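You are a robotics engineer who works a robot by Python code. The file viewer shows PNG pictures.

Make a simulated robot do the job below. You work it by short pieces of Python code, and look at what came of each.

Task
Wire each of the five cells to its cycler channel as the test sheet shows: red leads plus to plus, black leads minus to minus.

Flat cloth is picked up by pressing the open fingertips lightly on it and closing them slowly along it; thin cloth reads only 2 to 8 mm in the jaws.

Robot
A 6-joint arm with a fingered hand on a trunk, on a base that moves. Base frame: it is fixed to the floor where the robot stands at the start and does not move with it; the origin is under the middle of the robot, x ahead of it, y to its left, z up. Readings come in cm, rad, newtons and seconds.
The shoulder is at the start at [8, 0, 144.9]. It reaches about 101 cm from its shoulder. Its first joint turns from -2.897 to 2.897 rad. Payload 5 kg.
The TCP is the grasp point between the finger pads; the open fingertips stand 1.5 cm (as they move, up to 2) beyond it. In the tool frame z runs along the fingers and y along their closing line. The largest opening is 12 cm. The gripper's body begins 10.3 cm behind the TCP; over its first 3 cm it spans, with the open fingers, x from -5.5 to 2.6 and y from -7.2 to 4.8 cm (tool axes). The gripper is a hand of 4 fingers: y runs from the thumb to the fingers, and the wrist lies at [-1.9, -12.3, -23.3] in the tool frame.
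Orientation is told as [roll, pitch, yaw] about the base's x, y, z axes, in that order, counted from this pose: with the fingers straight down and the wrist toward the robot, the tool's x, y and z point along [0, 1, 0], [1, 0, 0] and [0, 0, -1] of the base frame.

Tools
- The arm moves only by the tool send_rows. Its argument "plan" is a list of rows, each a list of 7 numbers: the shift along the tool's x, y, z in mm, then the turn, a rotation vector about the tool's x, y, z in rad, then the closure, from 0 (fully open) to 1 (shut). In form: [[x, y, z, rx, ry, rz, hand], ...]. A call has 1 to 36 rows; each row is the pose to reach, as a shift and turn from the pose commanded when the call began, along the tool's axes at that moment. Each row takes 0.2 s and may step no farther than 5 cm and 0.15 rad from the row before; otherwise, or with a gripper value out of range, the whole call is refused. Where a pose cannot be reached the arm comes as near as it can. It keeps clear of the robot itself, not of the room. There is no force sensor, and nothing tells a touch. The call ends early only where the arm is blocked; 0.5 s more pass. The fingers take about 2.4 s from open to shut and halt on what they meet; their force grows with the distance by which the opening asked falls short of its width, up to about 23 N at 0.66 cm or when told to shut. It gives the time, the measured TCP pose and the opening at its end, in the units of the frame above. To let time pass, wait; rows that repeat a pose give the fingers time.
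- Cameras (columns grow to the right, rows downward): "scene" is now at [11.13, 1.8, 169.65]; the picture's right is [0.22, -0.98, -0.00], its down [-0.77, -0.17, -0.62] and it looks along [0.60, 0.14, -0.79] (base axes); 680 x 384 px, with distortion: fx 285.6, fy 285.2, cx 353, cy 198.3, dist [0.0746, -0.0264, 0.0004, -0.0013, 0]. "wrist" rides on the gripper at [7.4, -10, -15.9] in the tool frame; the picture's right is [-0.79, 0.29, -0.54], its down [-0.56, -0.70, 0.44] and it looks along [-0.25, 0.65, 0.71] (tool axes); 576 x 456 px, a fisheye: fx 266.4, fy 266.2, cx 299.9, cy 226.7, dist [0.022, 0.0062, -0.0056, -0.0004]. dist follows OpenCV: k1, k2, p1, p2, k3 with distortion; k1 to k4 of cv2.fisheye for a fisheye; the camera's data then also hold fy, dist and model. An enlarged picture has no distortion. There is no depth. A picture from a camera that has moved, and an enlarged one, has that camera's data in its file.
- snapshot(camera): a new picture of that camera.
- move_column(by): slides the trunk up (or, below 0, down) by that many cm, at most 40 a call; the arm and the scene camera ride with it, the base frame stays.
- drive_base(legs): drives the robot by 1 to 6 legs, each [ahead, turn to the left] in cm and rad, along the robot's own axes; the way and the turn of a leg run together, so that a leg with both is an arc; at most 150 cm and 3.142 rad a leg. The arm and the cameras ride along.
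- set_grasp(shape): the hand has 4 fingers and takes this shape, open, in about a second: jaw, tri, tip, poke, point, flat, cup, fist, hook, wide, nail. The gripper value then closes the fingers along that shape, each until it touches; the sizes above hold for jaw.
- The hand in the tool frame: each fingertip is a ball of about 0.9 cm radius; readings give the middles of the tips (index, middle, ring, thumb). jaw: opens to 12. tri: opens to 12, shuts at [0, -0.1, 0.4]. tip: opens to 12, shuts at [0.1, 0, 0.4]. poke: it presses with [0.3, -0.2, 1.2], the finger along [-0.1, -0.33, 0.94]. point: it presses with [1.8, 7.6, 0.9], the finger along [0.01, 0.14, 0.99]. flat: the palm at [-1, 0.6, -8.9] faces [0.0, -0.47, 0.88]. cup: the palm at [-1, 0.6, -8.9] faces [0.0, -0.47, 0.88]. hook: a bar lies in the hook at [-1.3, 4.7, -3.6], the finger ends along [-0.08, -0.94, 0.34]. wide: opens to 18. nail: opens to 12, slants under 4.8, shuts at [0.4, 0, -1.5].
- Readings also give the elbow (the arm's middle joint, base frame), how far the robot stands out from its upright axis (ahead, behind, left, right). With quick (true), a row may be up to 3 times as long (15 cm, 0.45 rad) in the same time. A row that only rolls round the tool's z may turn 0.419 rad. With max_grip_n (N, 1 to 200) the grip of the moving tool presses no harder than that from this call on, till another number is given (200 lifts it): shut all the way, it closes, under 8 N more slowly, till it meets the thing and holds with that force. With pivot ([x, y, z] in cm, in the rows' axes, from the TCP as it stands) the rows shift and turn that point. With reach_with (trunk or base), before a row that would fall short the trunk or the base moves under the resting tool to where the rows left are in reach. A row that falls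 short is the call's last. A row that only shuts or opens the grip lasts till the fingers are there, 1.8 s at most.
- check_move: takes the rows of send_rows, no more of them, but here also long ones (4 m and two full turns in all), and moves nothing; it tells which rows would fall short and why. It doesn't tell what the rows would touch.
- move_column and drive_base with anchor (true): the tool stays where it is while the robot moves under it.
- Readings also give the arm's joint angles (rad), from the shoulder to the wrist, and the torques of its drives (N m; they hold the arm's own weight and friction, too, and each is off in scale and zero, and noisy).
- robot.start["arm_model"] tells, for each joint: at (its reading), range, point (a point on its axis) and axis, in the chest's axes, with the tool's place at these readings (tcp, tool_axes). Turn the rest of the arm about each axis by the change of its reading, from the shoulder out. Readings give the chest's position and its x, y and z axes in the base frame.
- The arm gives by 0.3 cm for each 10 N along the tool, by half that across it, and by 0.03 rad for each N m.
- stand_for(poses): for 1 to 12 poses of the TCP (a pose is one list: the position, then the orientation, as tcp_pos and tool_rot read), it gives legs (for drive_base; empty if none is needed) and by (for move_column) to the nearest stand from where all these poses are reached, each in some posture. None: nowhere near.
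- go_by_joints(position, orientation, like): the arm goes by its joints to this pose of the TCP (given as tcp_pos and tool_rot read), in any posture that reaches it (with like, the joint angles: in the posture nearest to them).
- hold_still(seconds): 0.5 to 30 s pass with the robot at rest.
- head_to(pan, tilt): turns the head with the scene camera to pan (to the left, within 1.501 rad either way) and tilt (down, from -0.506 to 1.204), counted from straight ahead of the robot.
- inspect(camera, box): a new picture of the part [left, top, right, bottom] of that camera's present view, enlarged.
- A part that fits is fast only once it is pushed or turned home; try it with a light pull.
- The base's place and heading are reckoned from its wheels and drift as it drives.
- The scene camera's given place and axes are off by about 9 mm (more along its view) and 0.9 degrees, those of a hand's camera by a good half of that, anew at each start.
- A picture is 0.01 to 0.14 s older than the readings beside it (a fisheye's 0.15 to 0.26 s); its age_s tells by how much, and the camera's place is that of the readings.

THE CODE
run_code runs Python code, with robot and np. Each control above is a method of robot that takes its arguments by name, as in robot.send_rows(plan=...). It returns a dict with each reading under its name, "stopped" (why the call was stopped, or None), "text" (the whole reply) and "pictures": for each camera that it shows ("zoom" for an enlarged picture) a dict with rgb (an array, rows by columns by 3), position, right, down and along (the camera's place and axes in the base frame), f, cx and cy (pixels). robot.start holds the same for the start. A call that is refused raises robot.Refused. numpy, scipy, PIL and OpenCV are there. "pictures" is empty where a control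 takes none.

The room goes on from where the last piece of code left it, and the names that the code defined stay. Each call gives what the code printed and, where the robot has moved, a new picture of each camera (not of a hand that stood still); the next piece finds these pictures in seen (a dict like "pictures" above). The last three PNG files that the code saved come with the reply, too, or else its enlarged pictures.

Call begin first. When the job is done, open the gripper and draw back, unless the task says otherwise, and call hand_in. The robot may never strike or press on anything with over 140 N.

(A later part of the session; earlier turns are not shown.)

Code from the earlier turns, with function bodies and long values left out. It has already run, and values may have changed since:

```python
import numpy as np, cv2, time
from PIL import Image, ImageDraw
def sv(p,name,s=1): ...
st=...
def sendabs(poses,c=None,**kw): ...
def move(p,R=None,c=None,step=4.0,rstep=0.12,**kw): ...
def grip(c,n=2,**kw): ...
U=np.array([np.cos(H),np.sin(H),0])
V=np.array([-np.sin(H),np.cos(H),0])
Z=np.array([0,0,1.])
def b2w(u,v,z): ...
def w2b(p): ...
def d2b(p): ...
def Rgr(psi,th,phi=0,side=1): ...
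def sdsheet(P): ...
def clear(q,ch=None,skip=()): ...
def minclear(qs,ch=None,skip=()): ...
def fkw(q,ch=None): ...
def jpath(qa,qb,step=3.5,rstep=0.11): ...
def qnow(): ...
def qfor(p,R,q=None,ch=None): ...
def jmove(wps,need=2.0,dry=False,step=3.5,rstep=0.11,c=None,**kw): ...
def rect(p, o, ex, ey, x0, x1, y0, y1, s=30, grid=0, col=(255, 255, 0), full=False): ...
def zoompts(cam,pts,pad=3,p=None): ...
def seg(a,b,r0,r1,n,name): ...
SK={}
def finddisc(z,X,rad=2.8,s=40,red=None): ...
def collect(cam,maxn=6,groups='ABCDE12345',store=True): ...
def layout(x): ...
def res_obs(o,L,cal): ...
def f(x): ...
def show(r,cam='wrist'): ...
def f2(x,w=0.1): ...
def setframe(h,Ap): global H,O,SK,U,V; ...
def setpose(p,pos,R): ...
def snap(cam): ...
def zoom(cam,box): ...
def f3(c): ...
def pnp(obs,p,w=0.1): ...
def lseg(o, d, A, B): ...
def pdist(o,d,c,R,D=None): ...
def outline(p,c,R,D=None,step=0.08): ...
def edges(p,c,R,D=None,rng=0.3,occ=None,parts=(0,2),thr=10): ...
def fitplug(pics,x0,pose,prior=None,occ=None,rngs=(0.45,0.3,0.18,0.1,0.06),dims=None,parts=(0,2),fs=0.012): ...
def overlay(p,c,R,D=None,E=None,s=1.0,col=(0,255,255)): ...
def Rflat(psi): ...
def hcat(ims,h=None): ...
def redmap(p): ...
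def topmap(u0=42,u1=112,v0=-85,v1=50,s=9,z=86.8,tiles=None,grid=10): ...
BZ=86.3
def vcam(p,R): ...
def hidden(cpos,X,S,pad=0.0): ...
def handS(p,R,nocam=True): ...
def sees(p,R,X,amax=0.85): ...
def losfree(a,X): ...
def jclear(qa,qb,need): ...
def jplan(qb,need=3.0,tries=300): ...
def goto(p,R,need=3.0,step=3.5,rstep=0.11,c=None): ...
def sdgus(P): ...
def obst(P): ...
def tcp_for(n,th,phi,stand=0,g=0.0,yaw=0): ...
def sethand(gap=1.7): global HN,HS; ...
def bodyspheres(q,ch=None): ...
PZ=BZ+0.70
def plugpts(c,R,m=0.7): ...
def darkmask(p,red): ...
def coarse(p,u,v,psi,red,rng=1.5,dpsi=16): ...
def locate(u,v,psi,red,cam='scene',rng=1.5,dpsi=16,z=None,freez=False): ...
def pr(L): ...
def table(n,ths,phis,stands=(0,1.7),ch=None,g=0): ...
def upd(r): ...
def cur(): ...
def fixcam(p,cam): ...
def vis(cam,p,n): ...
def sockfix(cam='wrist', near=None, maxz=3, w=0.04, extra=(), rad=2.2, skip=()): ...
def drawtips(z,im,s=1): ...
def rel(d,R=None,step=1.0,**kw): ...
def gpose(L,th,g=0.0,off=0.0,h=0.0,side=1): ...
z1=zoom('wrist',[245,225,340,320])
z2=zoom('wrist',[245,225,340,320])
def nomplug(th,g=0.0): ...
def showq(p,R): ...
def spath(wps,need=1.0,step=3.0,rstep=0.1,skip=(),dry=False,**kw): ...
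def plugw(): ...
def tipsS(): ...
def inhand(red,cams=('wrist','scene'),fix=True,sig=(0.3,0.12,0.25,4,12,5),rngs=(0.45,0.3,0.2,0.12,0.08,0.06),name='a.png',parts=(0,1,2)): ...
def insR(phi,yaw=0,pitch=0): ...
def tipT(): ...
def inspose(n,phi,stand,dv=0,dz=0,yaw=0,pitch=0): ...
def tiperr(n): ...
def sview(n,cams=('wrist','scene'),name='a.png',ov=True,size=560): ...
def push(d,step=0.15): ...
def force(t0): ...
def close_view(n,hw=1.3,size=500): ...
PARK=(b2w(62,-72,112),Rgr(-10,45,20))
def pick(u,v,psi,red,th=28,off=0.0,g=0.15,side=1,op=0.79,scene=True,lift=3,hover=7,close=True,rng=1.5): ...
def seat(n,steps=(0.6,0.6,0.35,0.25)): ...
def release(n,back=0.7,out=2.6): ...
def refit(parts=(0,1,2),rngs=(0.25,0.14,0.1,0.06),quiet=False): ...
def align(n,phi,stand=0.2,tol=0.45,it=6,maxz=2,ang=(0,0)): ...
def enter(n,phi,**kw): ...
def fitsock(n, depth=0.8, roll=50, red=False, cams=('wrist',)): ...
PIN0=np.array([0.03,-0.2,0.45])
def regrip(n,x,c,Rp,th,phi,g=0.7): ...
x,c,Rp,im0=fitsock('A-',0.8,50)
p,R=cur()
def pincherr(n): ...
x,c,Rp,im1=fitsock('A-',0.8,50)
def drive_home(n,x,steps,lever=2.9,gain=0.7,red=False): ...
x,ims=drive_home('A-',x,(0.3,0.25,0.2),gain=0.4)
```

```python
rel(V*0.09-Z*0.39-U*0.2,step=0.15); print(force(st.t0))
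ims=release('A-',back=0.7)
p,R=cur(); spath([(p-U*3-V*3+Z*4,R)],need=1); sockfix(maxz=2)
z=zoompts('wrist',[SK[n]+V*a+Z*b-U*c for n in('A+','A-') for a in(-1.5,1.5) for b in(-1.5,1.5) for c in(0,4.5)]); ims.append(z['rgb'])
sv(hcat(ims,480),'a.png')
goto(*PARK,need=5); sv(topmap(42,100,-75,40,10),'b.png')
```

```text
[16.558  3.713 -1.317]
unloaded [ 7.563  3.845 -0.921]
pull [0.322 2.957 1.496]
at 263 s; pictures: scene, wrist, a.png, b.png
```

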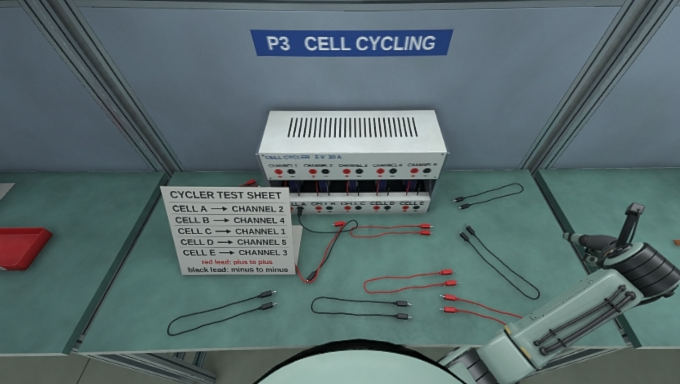

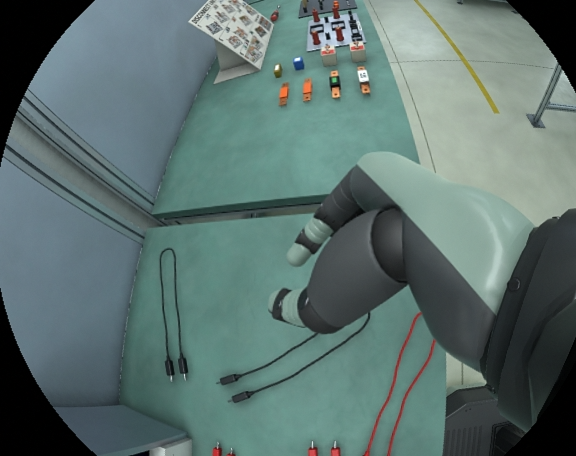

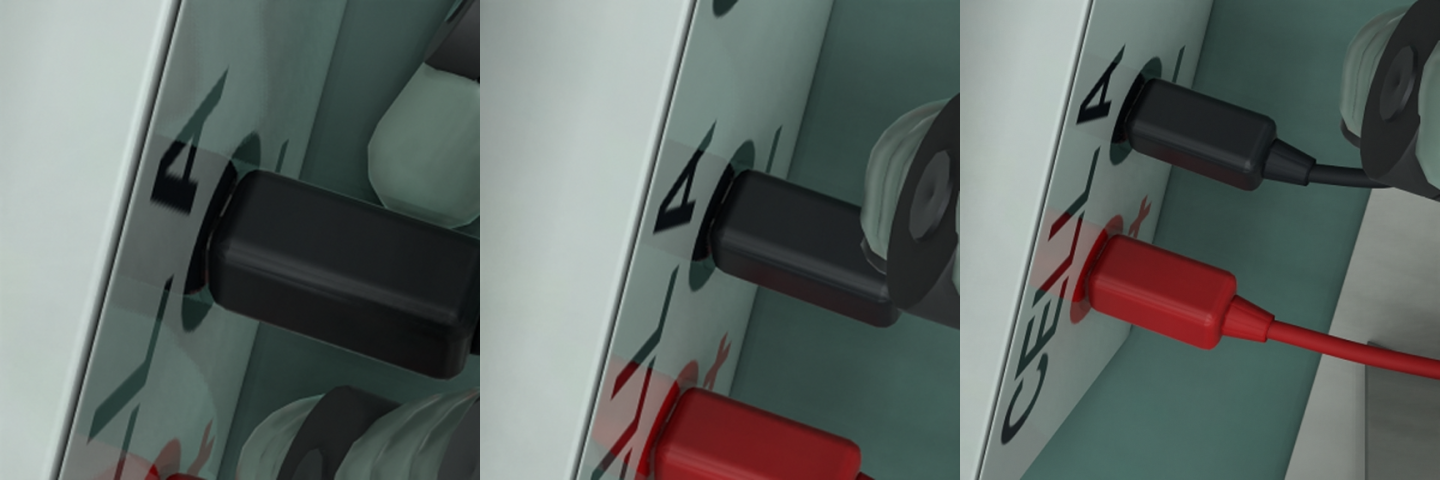

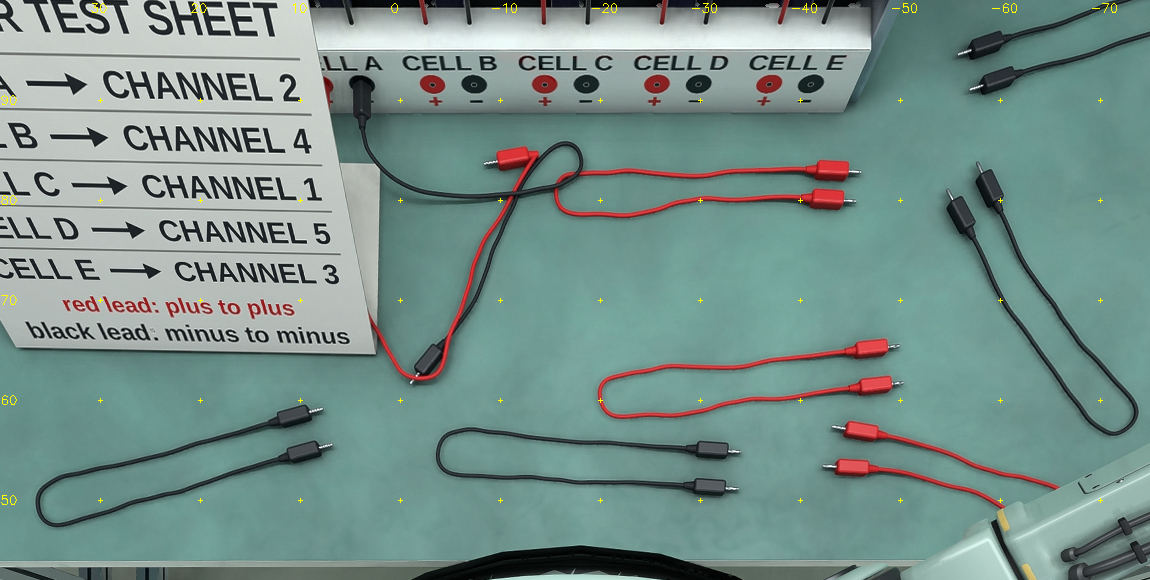

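```python
def tippose(u,v,h,psi,th,phi=-2):
    R=Rgr(psi,th,phi); return b2w(u,v,BZ+1.05+h)-R@np.array([0.05,0,0.42]),R
grip(0.97); sethand(0.4)
a=tippose(86.4,-11.4,0.12,5,25); b=tippose(71,-11.4,0.12,5,25)
for x_ in(a,b): q,m=qfor(*x_); print(m,clear(q,skip=('tips',)))
goto(a[0]+Z*7-U*2,a[1],need=3); spath([(a[0]+Z*2.2,a[1])],need=0.5,step=1.5); print(sockfix(maxz=2))
z1=zoom('wrist',[215,195,365,345]); spath([a],need=-0.3,step=0.5); print(sockfix(maxz=2),d2b(cur()[0]-a[0]))
z2=zoom('wrist',[215,195,365,345]); sv(hcat([z1,z2]),'a.png')
```

```text
0.7039674955316726 {'bench': (2.9, 'index'), 'cycler': (2.2, 'index'), 'wall': (24.7, 'index'), 'sheet': (-1.8, 'wrist'), 'strut': (2.9, 'wrist')}
0.5041436673420383 {'bench': (2.9, 'index'), 'cycler': (17.6, 'index'), 'wall': (40.1, 'index'), 'sheet': (4.3, 'cam'), 'strut': (8.5, 'cam')}
Traceback (most recent call last):
  File "code60", line 7, in <module>
    goto(a[0]+Z*7-U*2,a[1],need=3); spath([(a[0]+Z*2.2,a[1])],need=0.5,step=1.5); print(sockfix(maxz=2))
                                    ~~~~~^^^^^^^^^^^^^^^^^^^^^^^^^^^^^^^^^^^^^^^
Exception: too close {'bench': (2.4, 'tips', 3), 'cycler': (1.6, 'tips', 3), 'wall': (24.1, 'tips', 3), 'sheet': (-0.8, 'wrist', 3), 'strut': (3.4, 'wrist', 3)}
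at 270 s; pictures: scene, wrist
```

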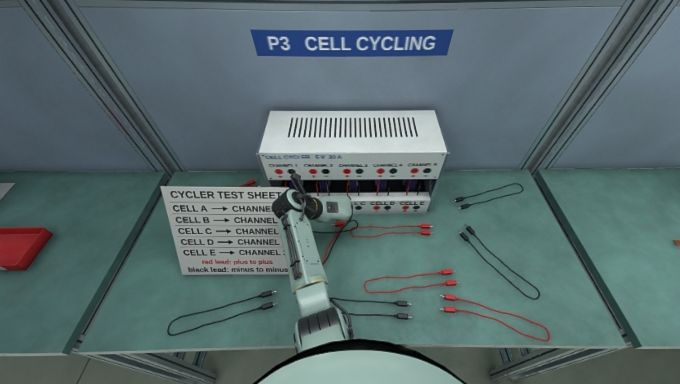

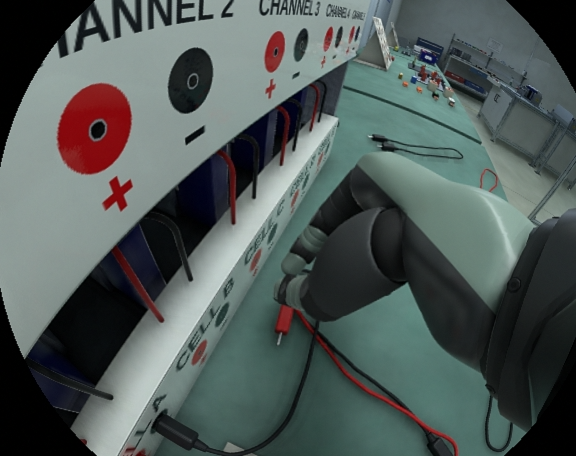

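```python
print(clear(qnow()))
def goto(p,R,need=3.0,step=3.5,rstep=0.11,c=None,endneed=1.5):
    qb,m=qfor(p,R)
    if m<0.03: raise Exception('unreachable %s %s %.2f'%(w2b(p),qb,m))
    if min(v[0] for v in clear(qb).values())<endneed: raise Exception('end too close %s'%clear(qb))
    q=qnow(); PS=[]
    for qv in jplan(qb,need): PS+=jpath(q,qv,step,rstep)[1]; q=qv
    return sendabs(PS,c)
a=tippose(86.4,-11.4,0.2,18,25,10); b=tippose(71,-11.4,0.2,18,25,10)
for x_ in(a,b): q,m=qfor(*x_); print(m,clear(q,skip=('tips',)))
spath([(a[0]+Z*7-U*2,a[1]),(a[0]+Z*2.2,a[1])],need=0.5,step=1.5); print(sockfix(maxz=2))
z1=zoom('wrist',[215,195,365,345]); spath([a],need=-0.3,step=0.5); print(sockfix(maxz=2),d2b(cur()[0]-a[0]))
z2=zoom('wrist',[215,195,365,345]); sv(hcat([z1,z2]),'a.png')
```

```text
{'bench': (7.3, 'tips'), 'cycler': (3.4, 'tips'), 'wall': (25.9, 'tips'), 'sheet': (1.2, 'cam'), 'strut': (7.2, 'wrist')}
0.8296653966151932 {'bench': (2.2, 'ring'), 'cycler': (1.4, 'index'), 'wall': (23.9, 'index'), 'sheet': (3.8, 'wrist'), 'strut': (10.2, 'wrist')}
0.6894302679953552 {'bench': (2.2, 'ring'), 'cycler': (16.8, 'index'), 'wall': (39.3, 'index'), 'sheet': (8.4, 'cam'), 'strut': (13.8, 'cam')}
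{'n': ['C-', 'B-', 'B+'], 'd': array([ 0.059, -0.561,  0.593]), 'rms': 0.009805497222267649, 'rot': array([ 0.013, -0.035, -0.052])}
{'n': ['C-', 'B-', 'B+'], 'd': array([ 0.116, -1.382,  0.278]), 'rms': 0.02789035316309627, 'rot': array([-0.092, -0.07 ,  0.034])} [-0.027 -0.035  0.119]
at 274 s; pictures: scene, wrist, a.png
```

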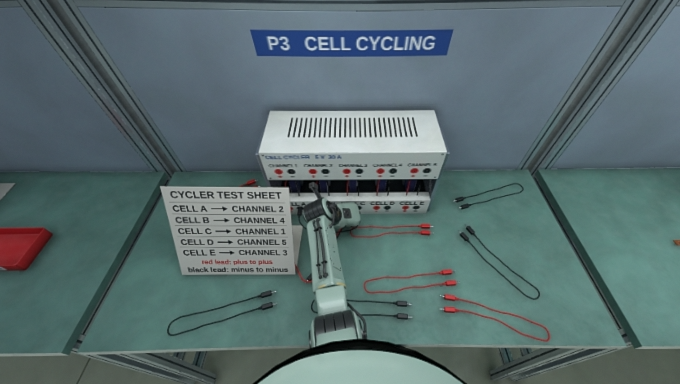

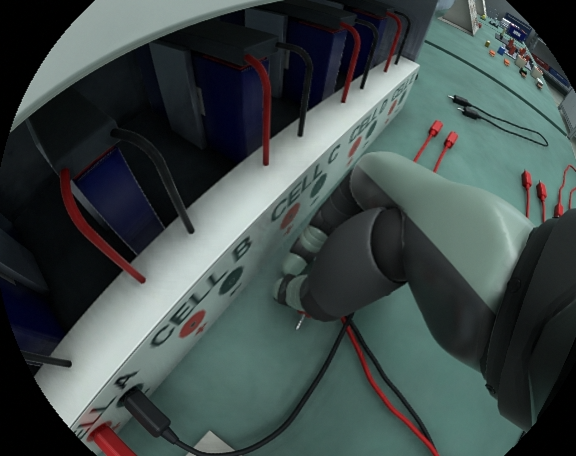

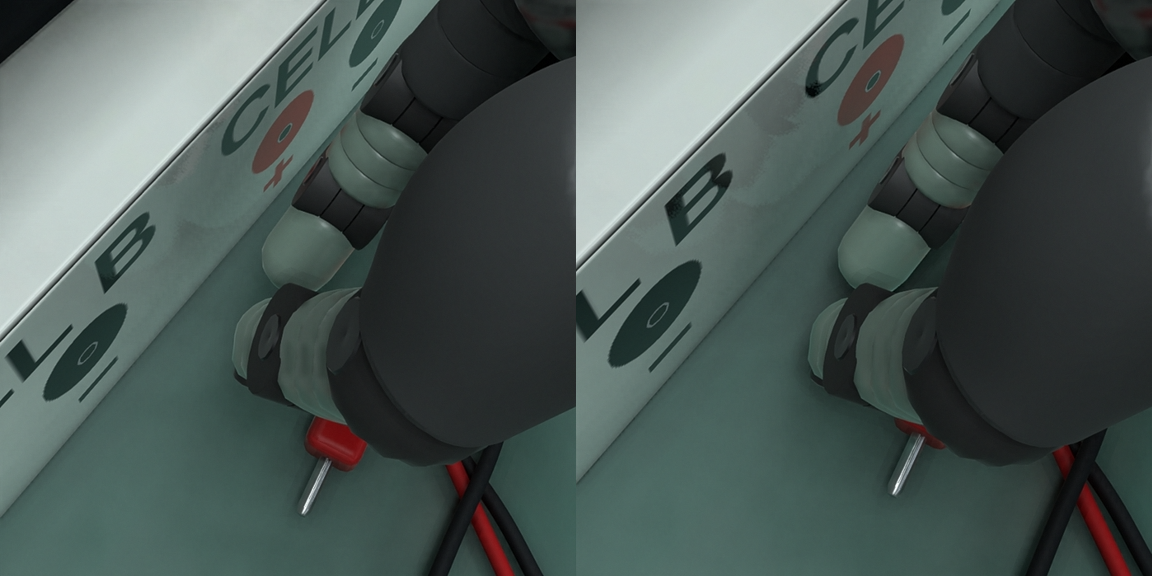

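```python
p,R=cur(); spath([(p-U*16-V*1.5-Z*0.08,R)],need=-0.4,step=0.8)
z=snap('wrist'); sv(z,'b.png')
p,R=cur(); spath([(p+U*0.8+Z*1,R),(p+U*0.8+Z*9,R)],need=-0.3,step=1.5)
goto(*PARK,need=5); sv(topmap(42,95,-55,25,13),'a.png')
```

```text
at 286 s; pictures: scene, wrist, b.png, a.png
```

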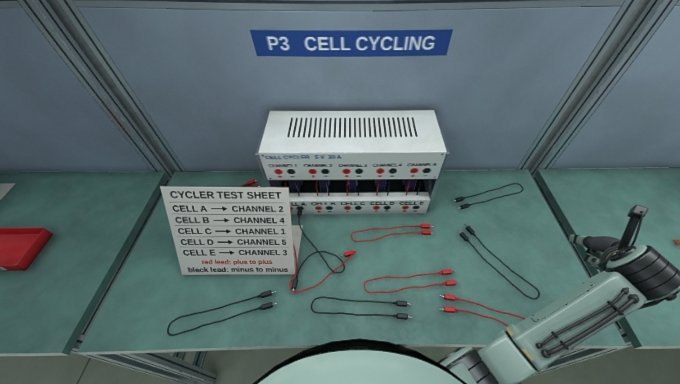

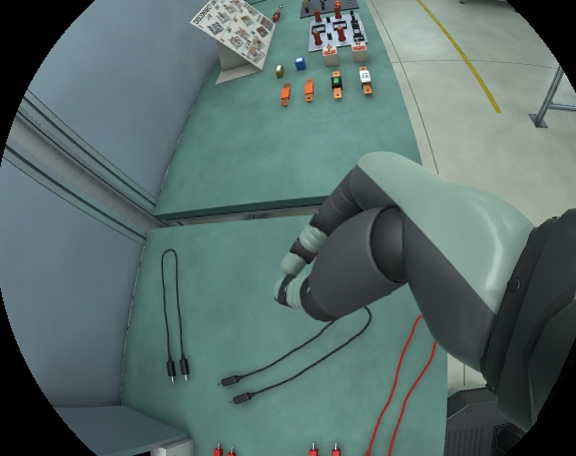

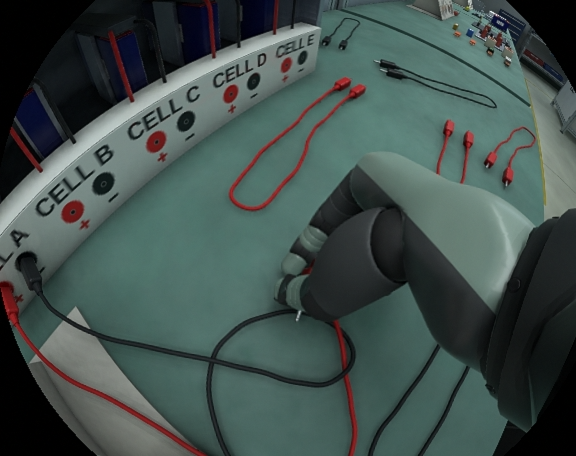

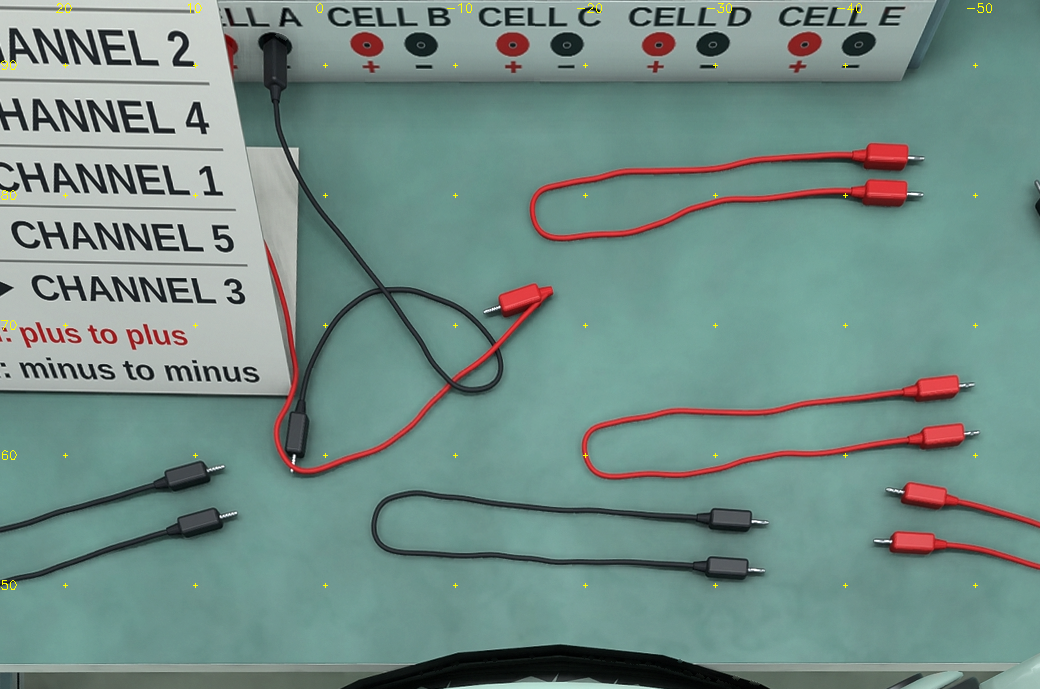

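```python
s=open('lib9.py').read().replace("    if side==1:\n        L2","    if True:\n        L2"); open('lib9.py','w').write(s)
exec(s[s.index('def pick'):s.index('def enter')])
L=locate(83,-43.2,-90,True); pr(L)
pick(80.1,-43.1,-90,True,th=15,side=-1,off=-0.65,g=0,op=0.81)
```

```text
plug u 82.82 v -43.05 psi -92.4 dz -0.00 sc 1.00 [118] inl 0.96
plug u 80.05 v -42.98 psi -92.4 dz -0.00 sc 1.00 [118] inl 0.97
margin 1.11 {'bench': (2.7, 'index'), 'cycler': (4.5, 'index'), 'wall': (27.0, 'index'), 'sheet': (31.3, 'cam'), 'strut': (38.1, 'cam')}
plug u 80.05 v -42.92 psi -92.6 dz -0.00 sc 1.00 [99] inl 0.91
plug u 79.56 v -42.92 psi -92.5 dz -0.00 sc 0.96 [86] inl 0.91
at bench, err mm [-0.924 -0.896 -0.414]
gap 1.18 1.22 [0.35, 1.24, 0.51] [0.04, -1.63, 0.27]
at 297 s; pictures: scene, wrist, a.png
```

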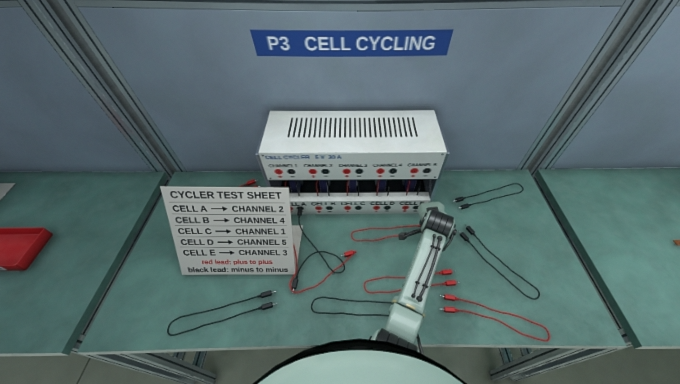

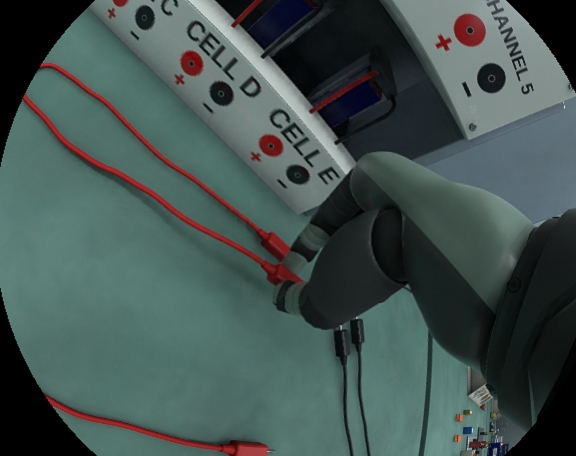

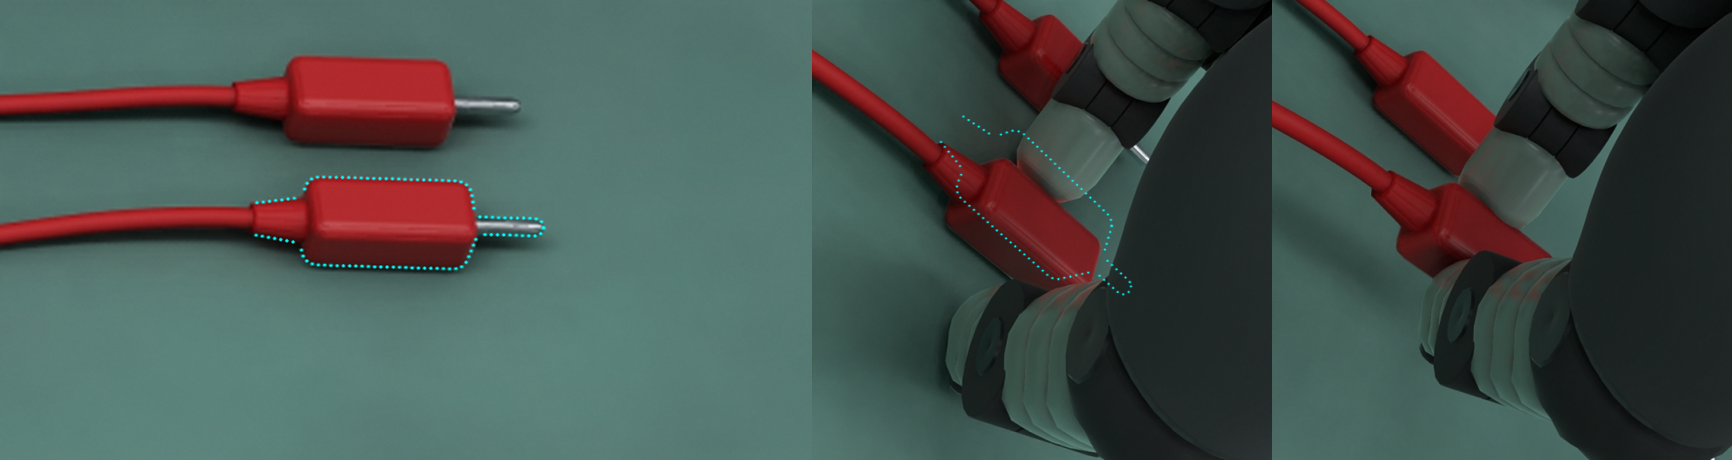

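```python
def place(u,v,psi,th,side=1,g=0.0,via=None,zc=4.5,h=0.12,op=0.79):
    L=dict(u=u,v=v,psi=psi,R=Rflat(psi)); p,R=gpose(L,th,g,0,h,side); p0,R0_=cur()
    wps=[(np.r_[p0[:2],max(p0[2],p[2]+zc)],R0_)]+(via or [])+[(p+Z*zc,R),(p+Z*1.0,R)]
    spath(wps,need=0.3,step=2.5); sockfix(maxz=1); move(p,R,step=0.4)
    grip(op); sethand(2.5); p,R=cur(); spath([(p+Z*2,R),(p+Z*8,R)],need=-0.5,step=2)
place(76,-25,15,15,side=-1)
goto(*PARK,need=5); sv(topmap(42,95,-55,25,13),'a.png')
```

```text
at 314 s; pictures: scene, wrist, a.png
```

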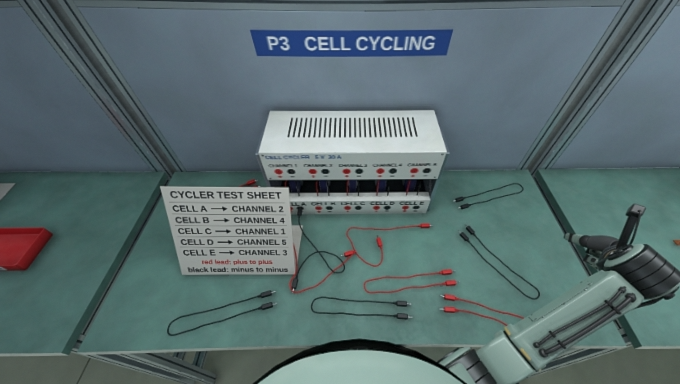

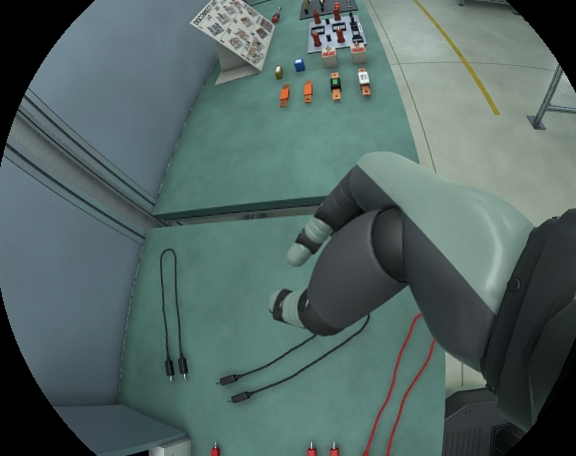

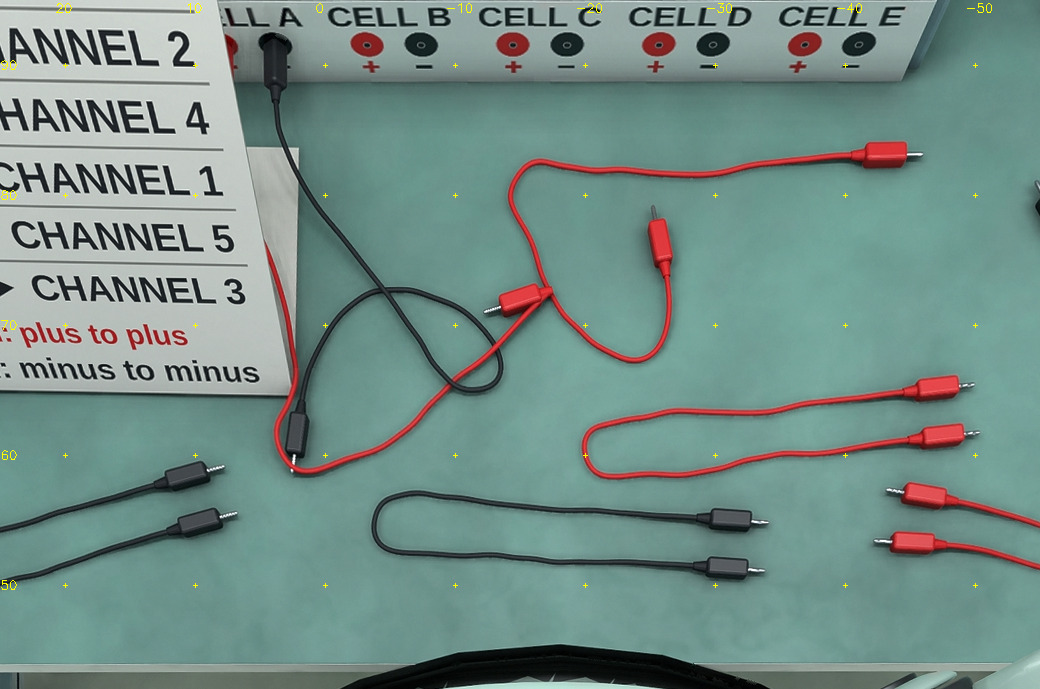

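```python
pick(76.2,-25.6,8,True,th=28,g=0.5)
i1=np.array(Image.open('a.png'))
def showpose(v=-10,th=28,u=81,z=98,phi=90): return b2w(u,v,z),Rgr(0,th,phi)
p,R=cur(); spath([(p+Z*5,R),showpose(-13)])
inhand(True,sig=(0.3,0.15,0.3,4,12,8),name='b.png')
```

```text
plug u 76.17 v -25.72 psi 11.1 dz -0.00 sc 1.00 [109] inl 0.98
margin 0.90 {'bench': (2.5, 'ring'), 'cycler': (12.6, 'index'), 'wall': (35.1, 'index'), 'sheet': (14.7, 'cam'), 'strut': (21.5, 'cam')}
plug u 76.21 v -25.67 psi 10.8 dz -0.00 sc 0.46 [55] inl 1.00
plug u 76.21 v -25.67 psi 10.5 dz -0.00 sc 0.85 [72] inl 0.95
at bench, err mm [-1.254  1.232  0.903]
gap 0.76 0.89 [0.28, 1.33, 0.54] [-0.02, -1.4, 0.4]
fix [(5, [-0.1, 0.3, 0.6], 0.02), (6, [2.0, 0.7, -1.3], 0.02)]
inhand c [ 0.302 -0.231  1.141] th 29.8 yaw -7.4 roll -1.1 tip [ 2.875 -0.613  2.616] [92, 97] inl 0.72
at 330 s; pictures: scene, wrist, a.png, b.png
```

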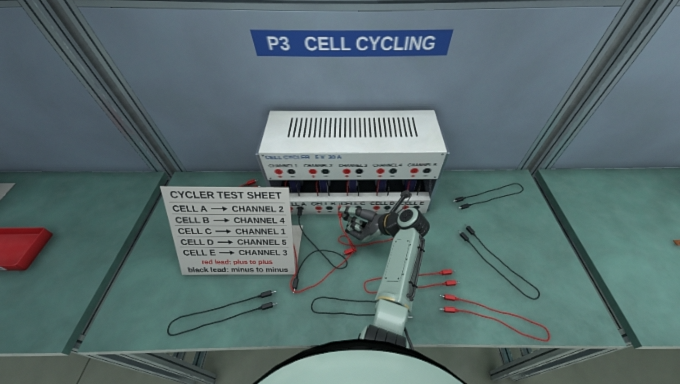

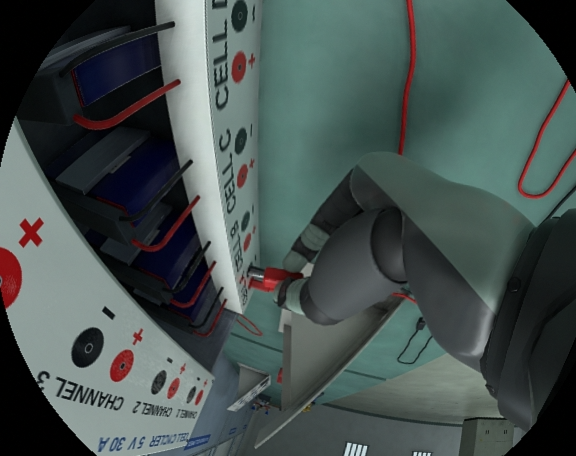

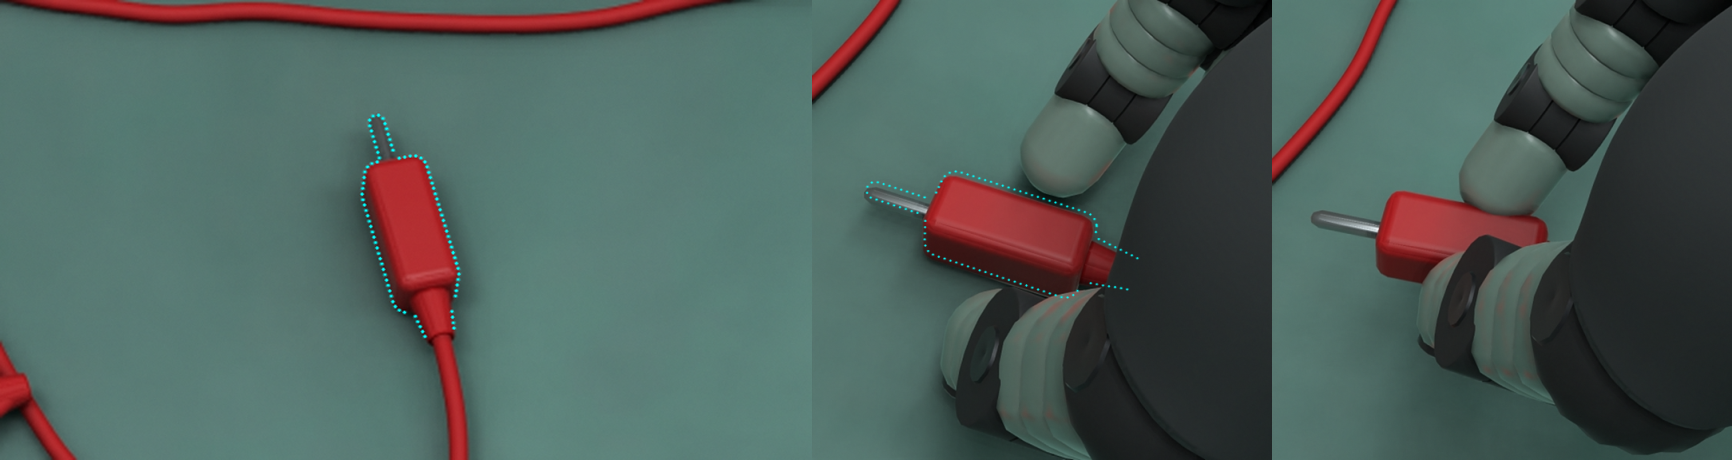

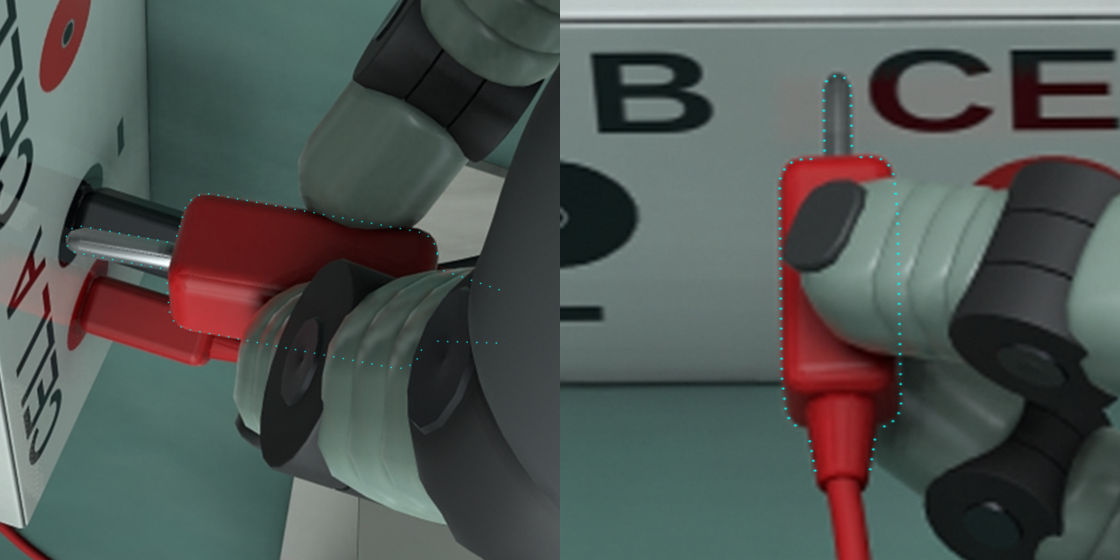

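```python
def preang(phi,a=2.0): return (-a*np.cos(np.radians(phi)),-a*np.sin(np.radians(phi)))
def approach(n,phi,need=0.4):
    an=preang(phi); spath([inspose(n,phi,2.0,dv=-1.5,dz=2.5,yaw=an[0],pitch=an[1]),inspose(n,phi,0.7,yaw=an[0],pitch=an[1])],need=need,step=2)
    return enter(n,phi,ang=an)
e=approach('B+',48)
```

```text
refit x mm [-0.32  0.07 -0.78] tip shift [-0.53 -0.55  0.12] [88] inl 0.74
  tip err mm [-6.82 -1.07 -0.09] ang [ 0.4 -1.2] B-C+C- rms 0.02
  refit x mm [-0.32  0.05 -0.29] tip shift [-0.37 -0.15 -0.06] [93] inl 0.74
  tip err mm [-3.68 -0.16  0.7 ] ang [-1.1 -1. ] B-C+C- rms 0.03
  tip err mm [-1.28  0.47 -0.57] ang [-1.1 -1.1] B-C+C- rms 0.01
  tip err mm [-2.56 -0.47  0.01] ang [-1.1 -1.1] B-C+C- rms 0.02
  refit x mm [-0.11  0.03 -0.14] tip shift [-0.14 -0.08 -0.01] [52] inl 0.87
entered [ 3.472 -0.087 -0.09 ] [-0.778 -0.969] F [-0.506 -1.207  3.716]
at 339 s; pictures: scene, wrist, a.png
```

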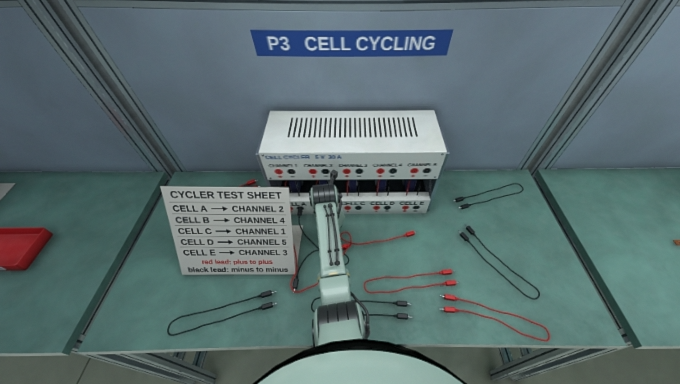

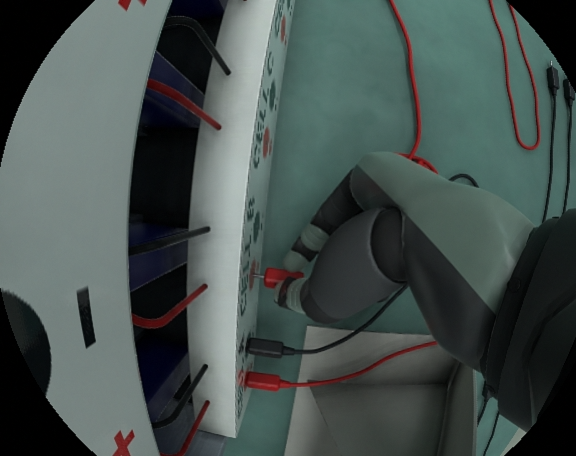

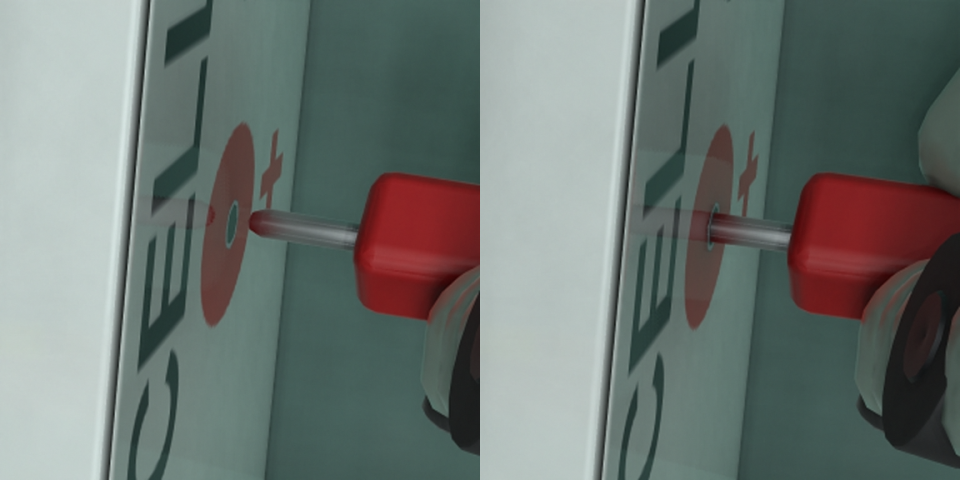

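```python
def seat(n,steps=(0.7,0.7,0.35,0.25),lat=(0.03,0.08,0,0)):
    ims=[]
    for d,l in zip(steps,lat):
        p,R=cur(); y=R[:,1]-U*(R[:,1]@U); rel(U*d-y*l,step=0.15); print('push',d,np.round(tiperr(n)[0],1),np.round(force(st.t0),1),st.r['fingertips'][0],st.r['fingertips'][3]); ims.append(close_view(n,size=400))
    return ims
sv(hcat(seat('B+')),'a.png')
```

```text
push 0.7 [ 9.6  0.3 -0.8] [ 5.5  0.7 -0.6] [0.16, 1.34, 0.47] [-0.22, -1.31, 0.32]
push 0.7 [14.3  0.3 -0.6] [7.5 0.9 2.2] [0.16, 1.34, 0.47] [-0.22, -1.31, 0.32]
push 0.35 [16.   0.6 -1.5] [12.   0.9  1.8] [0.18, 1.44, 0.54] [-0.23, -1.26, 0.37]
push 0.25 [16.3  0.6 -1.5] [16.2  0.5  0.9] [0.18, 1.44, 0.54] [-0.23, -1.26, 0.37]
at 343 s; pictures: scene, wrist, a.png
```

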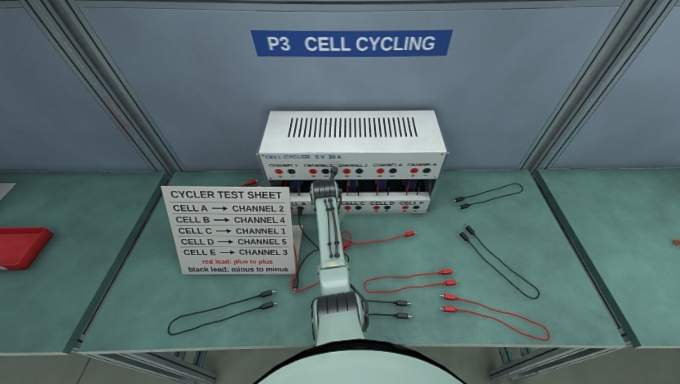

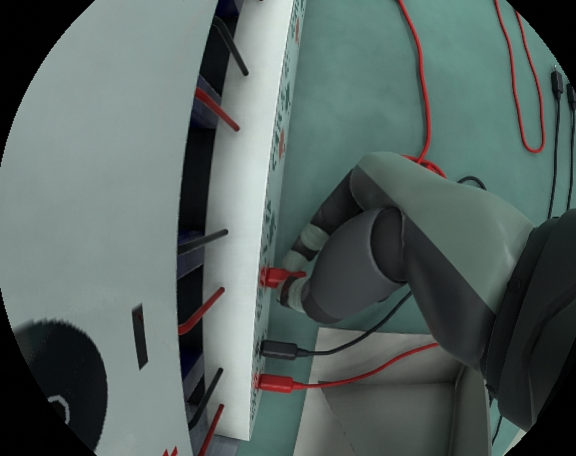

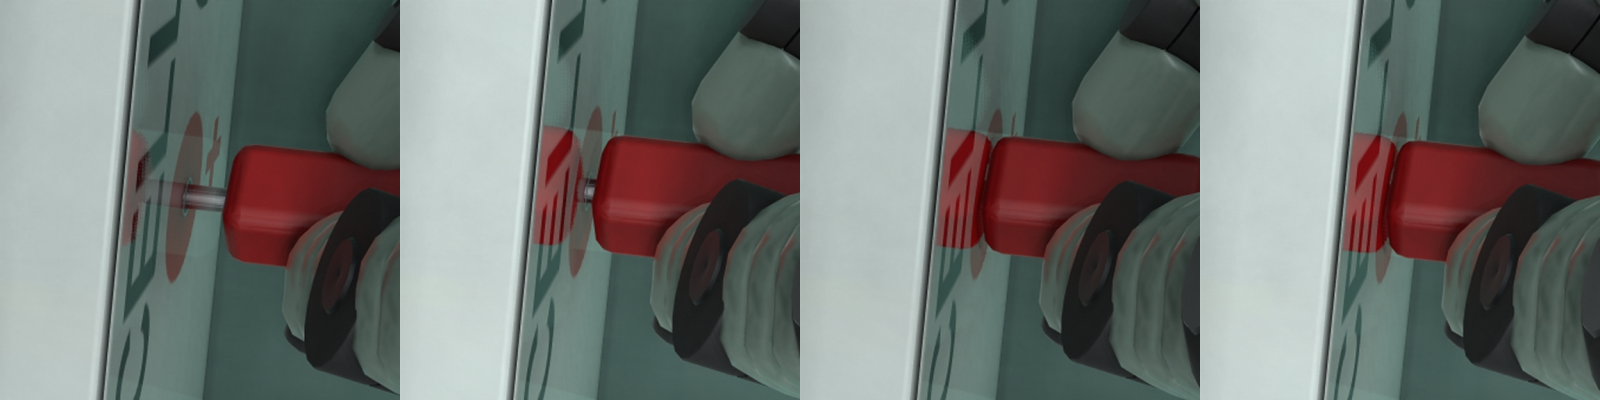

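```python
def finish(n,back=0.95,mp=(42,95,-60,25,12),park=True):
    ims=release(n,back=back)
    p,R=cur(); spath([(p-U*3-V*3+Z*4,R)],need=0.8)
    sv(hcat(ims,360),'a.png')
    if park: goto(*PARK,need=5); sv(topmap(*mp),'b.png')
finish('B+')
```

```text
unloaded [2.358 0.001 3.112]
pull [-4.113  0.314  4.76 ]
at 354 s; pictures: scene, wrist, a.png, b.png
```

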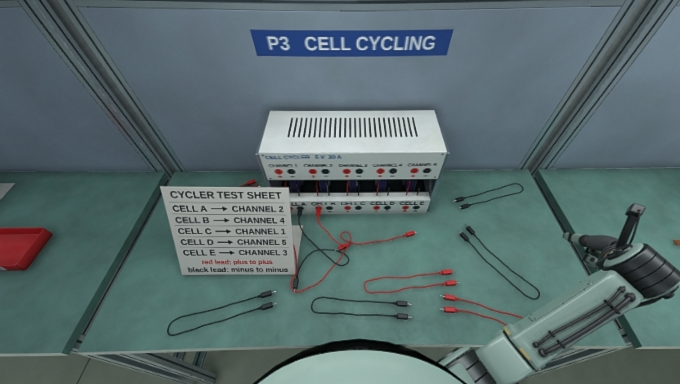

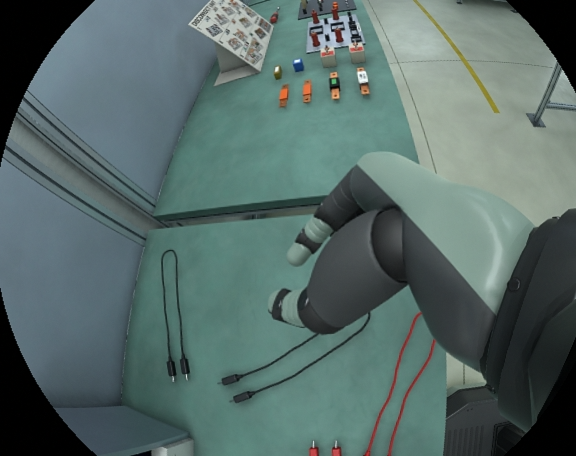

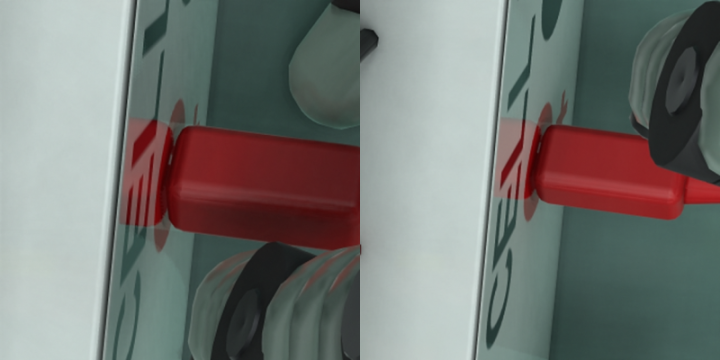

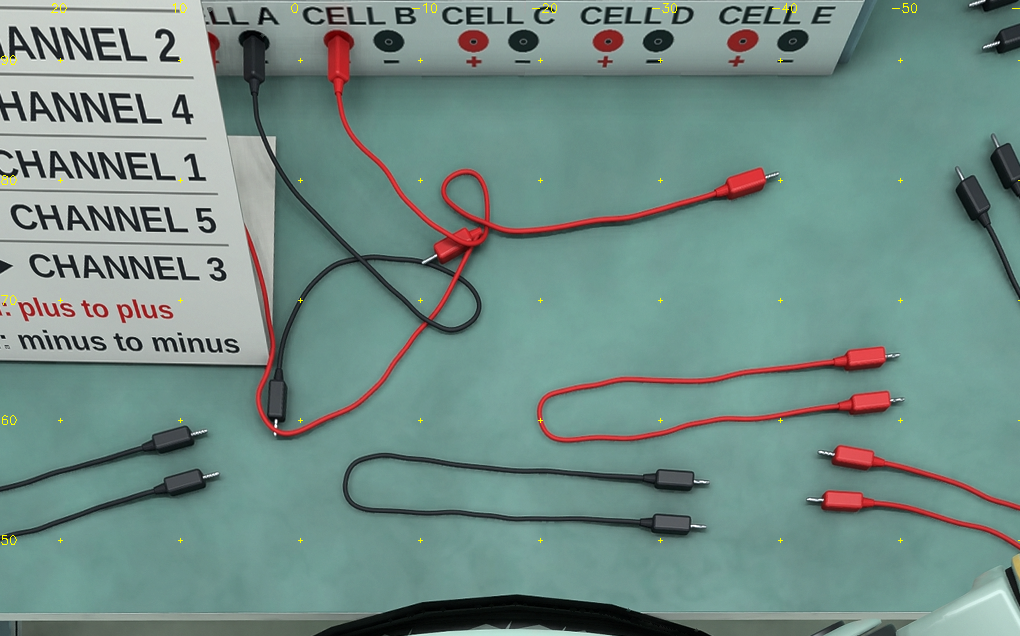

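```python
z=zoompts('scene',[b2w(u,v,PZ) for u in(66,82) for v in(-6,-20)]); sv(z,'a.png',1.5)
L=locate(74.5,-12.8,120,True); pr(L); sv(L['im'],'b.png')
```

```text
plug u 74.41 v -12.77 psi 118.8 dz -0.00 sc 0.82 [95] inl 0.86
at 354 s; pictures: a.png, b.png
```

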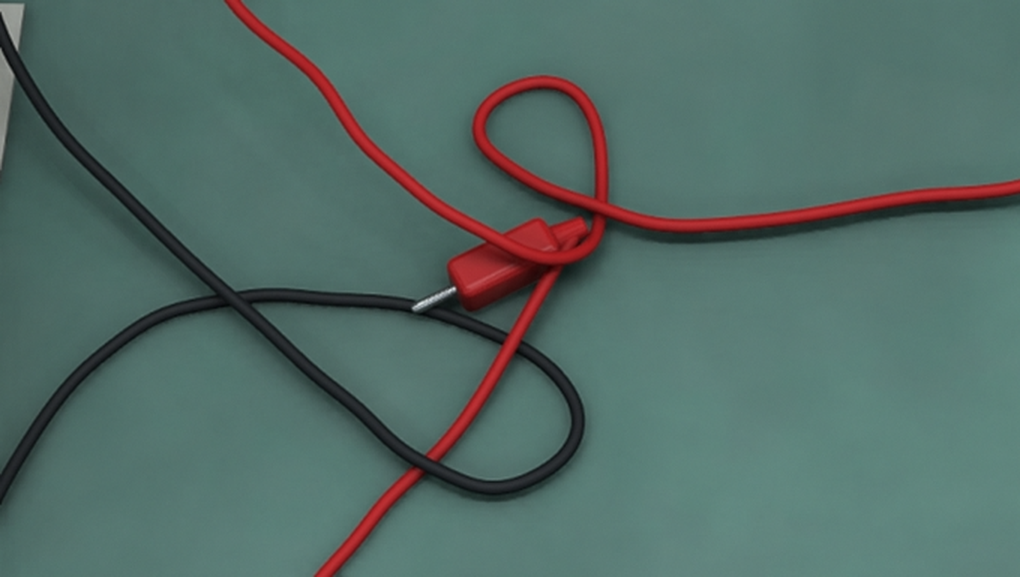

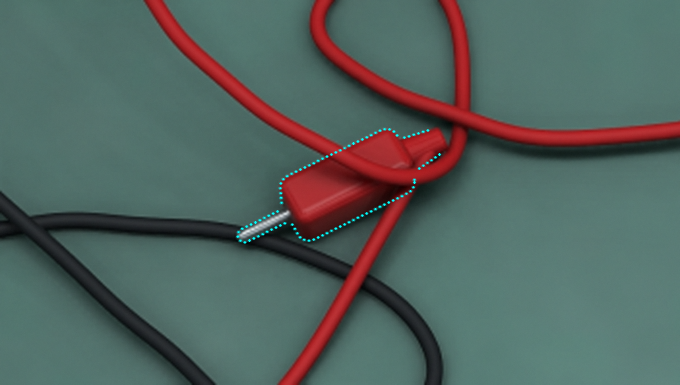

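```python
pick(79.7,-37,-75,True,th=15,side=-1,g=0)
p,R=cur(); L0=st.L
R2_=Rgr(-30,15,2,-1)
place(78,-48,-10,15,side=-1,via=[(b2w(79,-41,101),R),(b2w(79,-46,97),R2_)])
goto(*PARK,need=5); sv(topmap(42,95,-60,25,12),'b.png')
```

```text
plug u 79.57 v -37.01 psi -72.4 dz -0.00 sc 1.00 [114] inl 0.97
margin 1.02 {'bench': (2.7, 'index'), 'cycler': (4.2, 'ring'), 'wall': (26.7, 'ring'), 'sheet': (30.6, 'cam'), 'strut': (37.4, 'cam')}
plug u 79.60 v -36.99 psi -72.5 dz -0.00 sc 0.91 [89] inl 0.99
plug u 79.75 v -37.03 psi -72.5 dz -0.19 sc 0.89 [86] inl 1.00
at bench, err mm [-2.705  0.52  -0.469]
gap 0.69 0.7 [0.14, 1.2, 0.43] [-0.14, -1.5, 0.21]
Traceback (most recent call last):
  File "code70", line 5, in <module>
    place(78,-48,-10,15,side=-1,via=[(b2w(79,-41,101),R),(b2w(79,-46,97),R2_)])
    ~~~~~^^^^^^^^^^^^^^^^^^^^^^^^^^^^^^^^^^^^^^^^^^^^^^^^^^^^^^^^^^^^^^^^^^^^^^
  File "code64", line 5, in place
    spath(wps,need=0.3,step=2.5); sockfix(maxz=1); move(p,R,step=0.4)
    ~~~~~^^^^^^^^^^^^^^^^^^^^^^^
Exception: path not reachable None
at 365 s; pictures: scene, wrist, a.png
```

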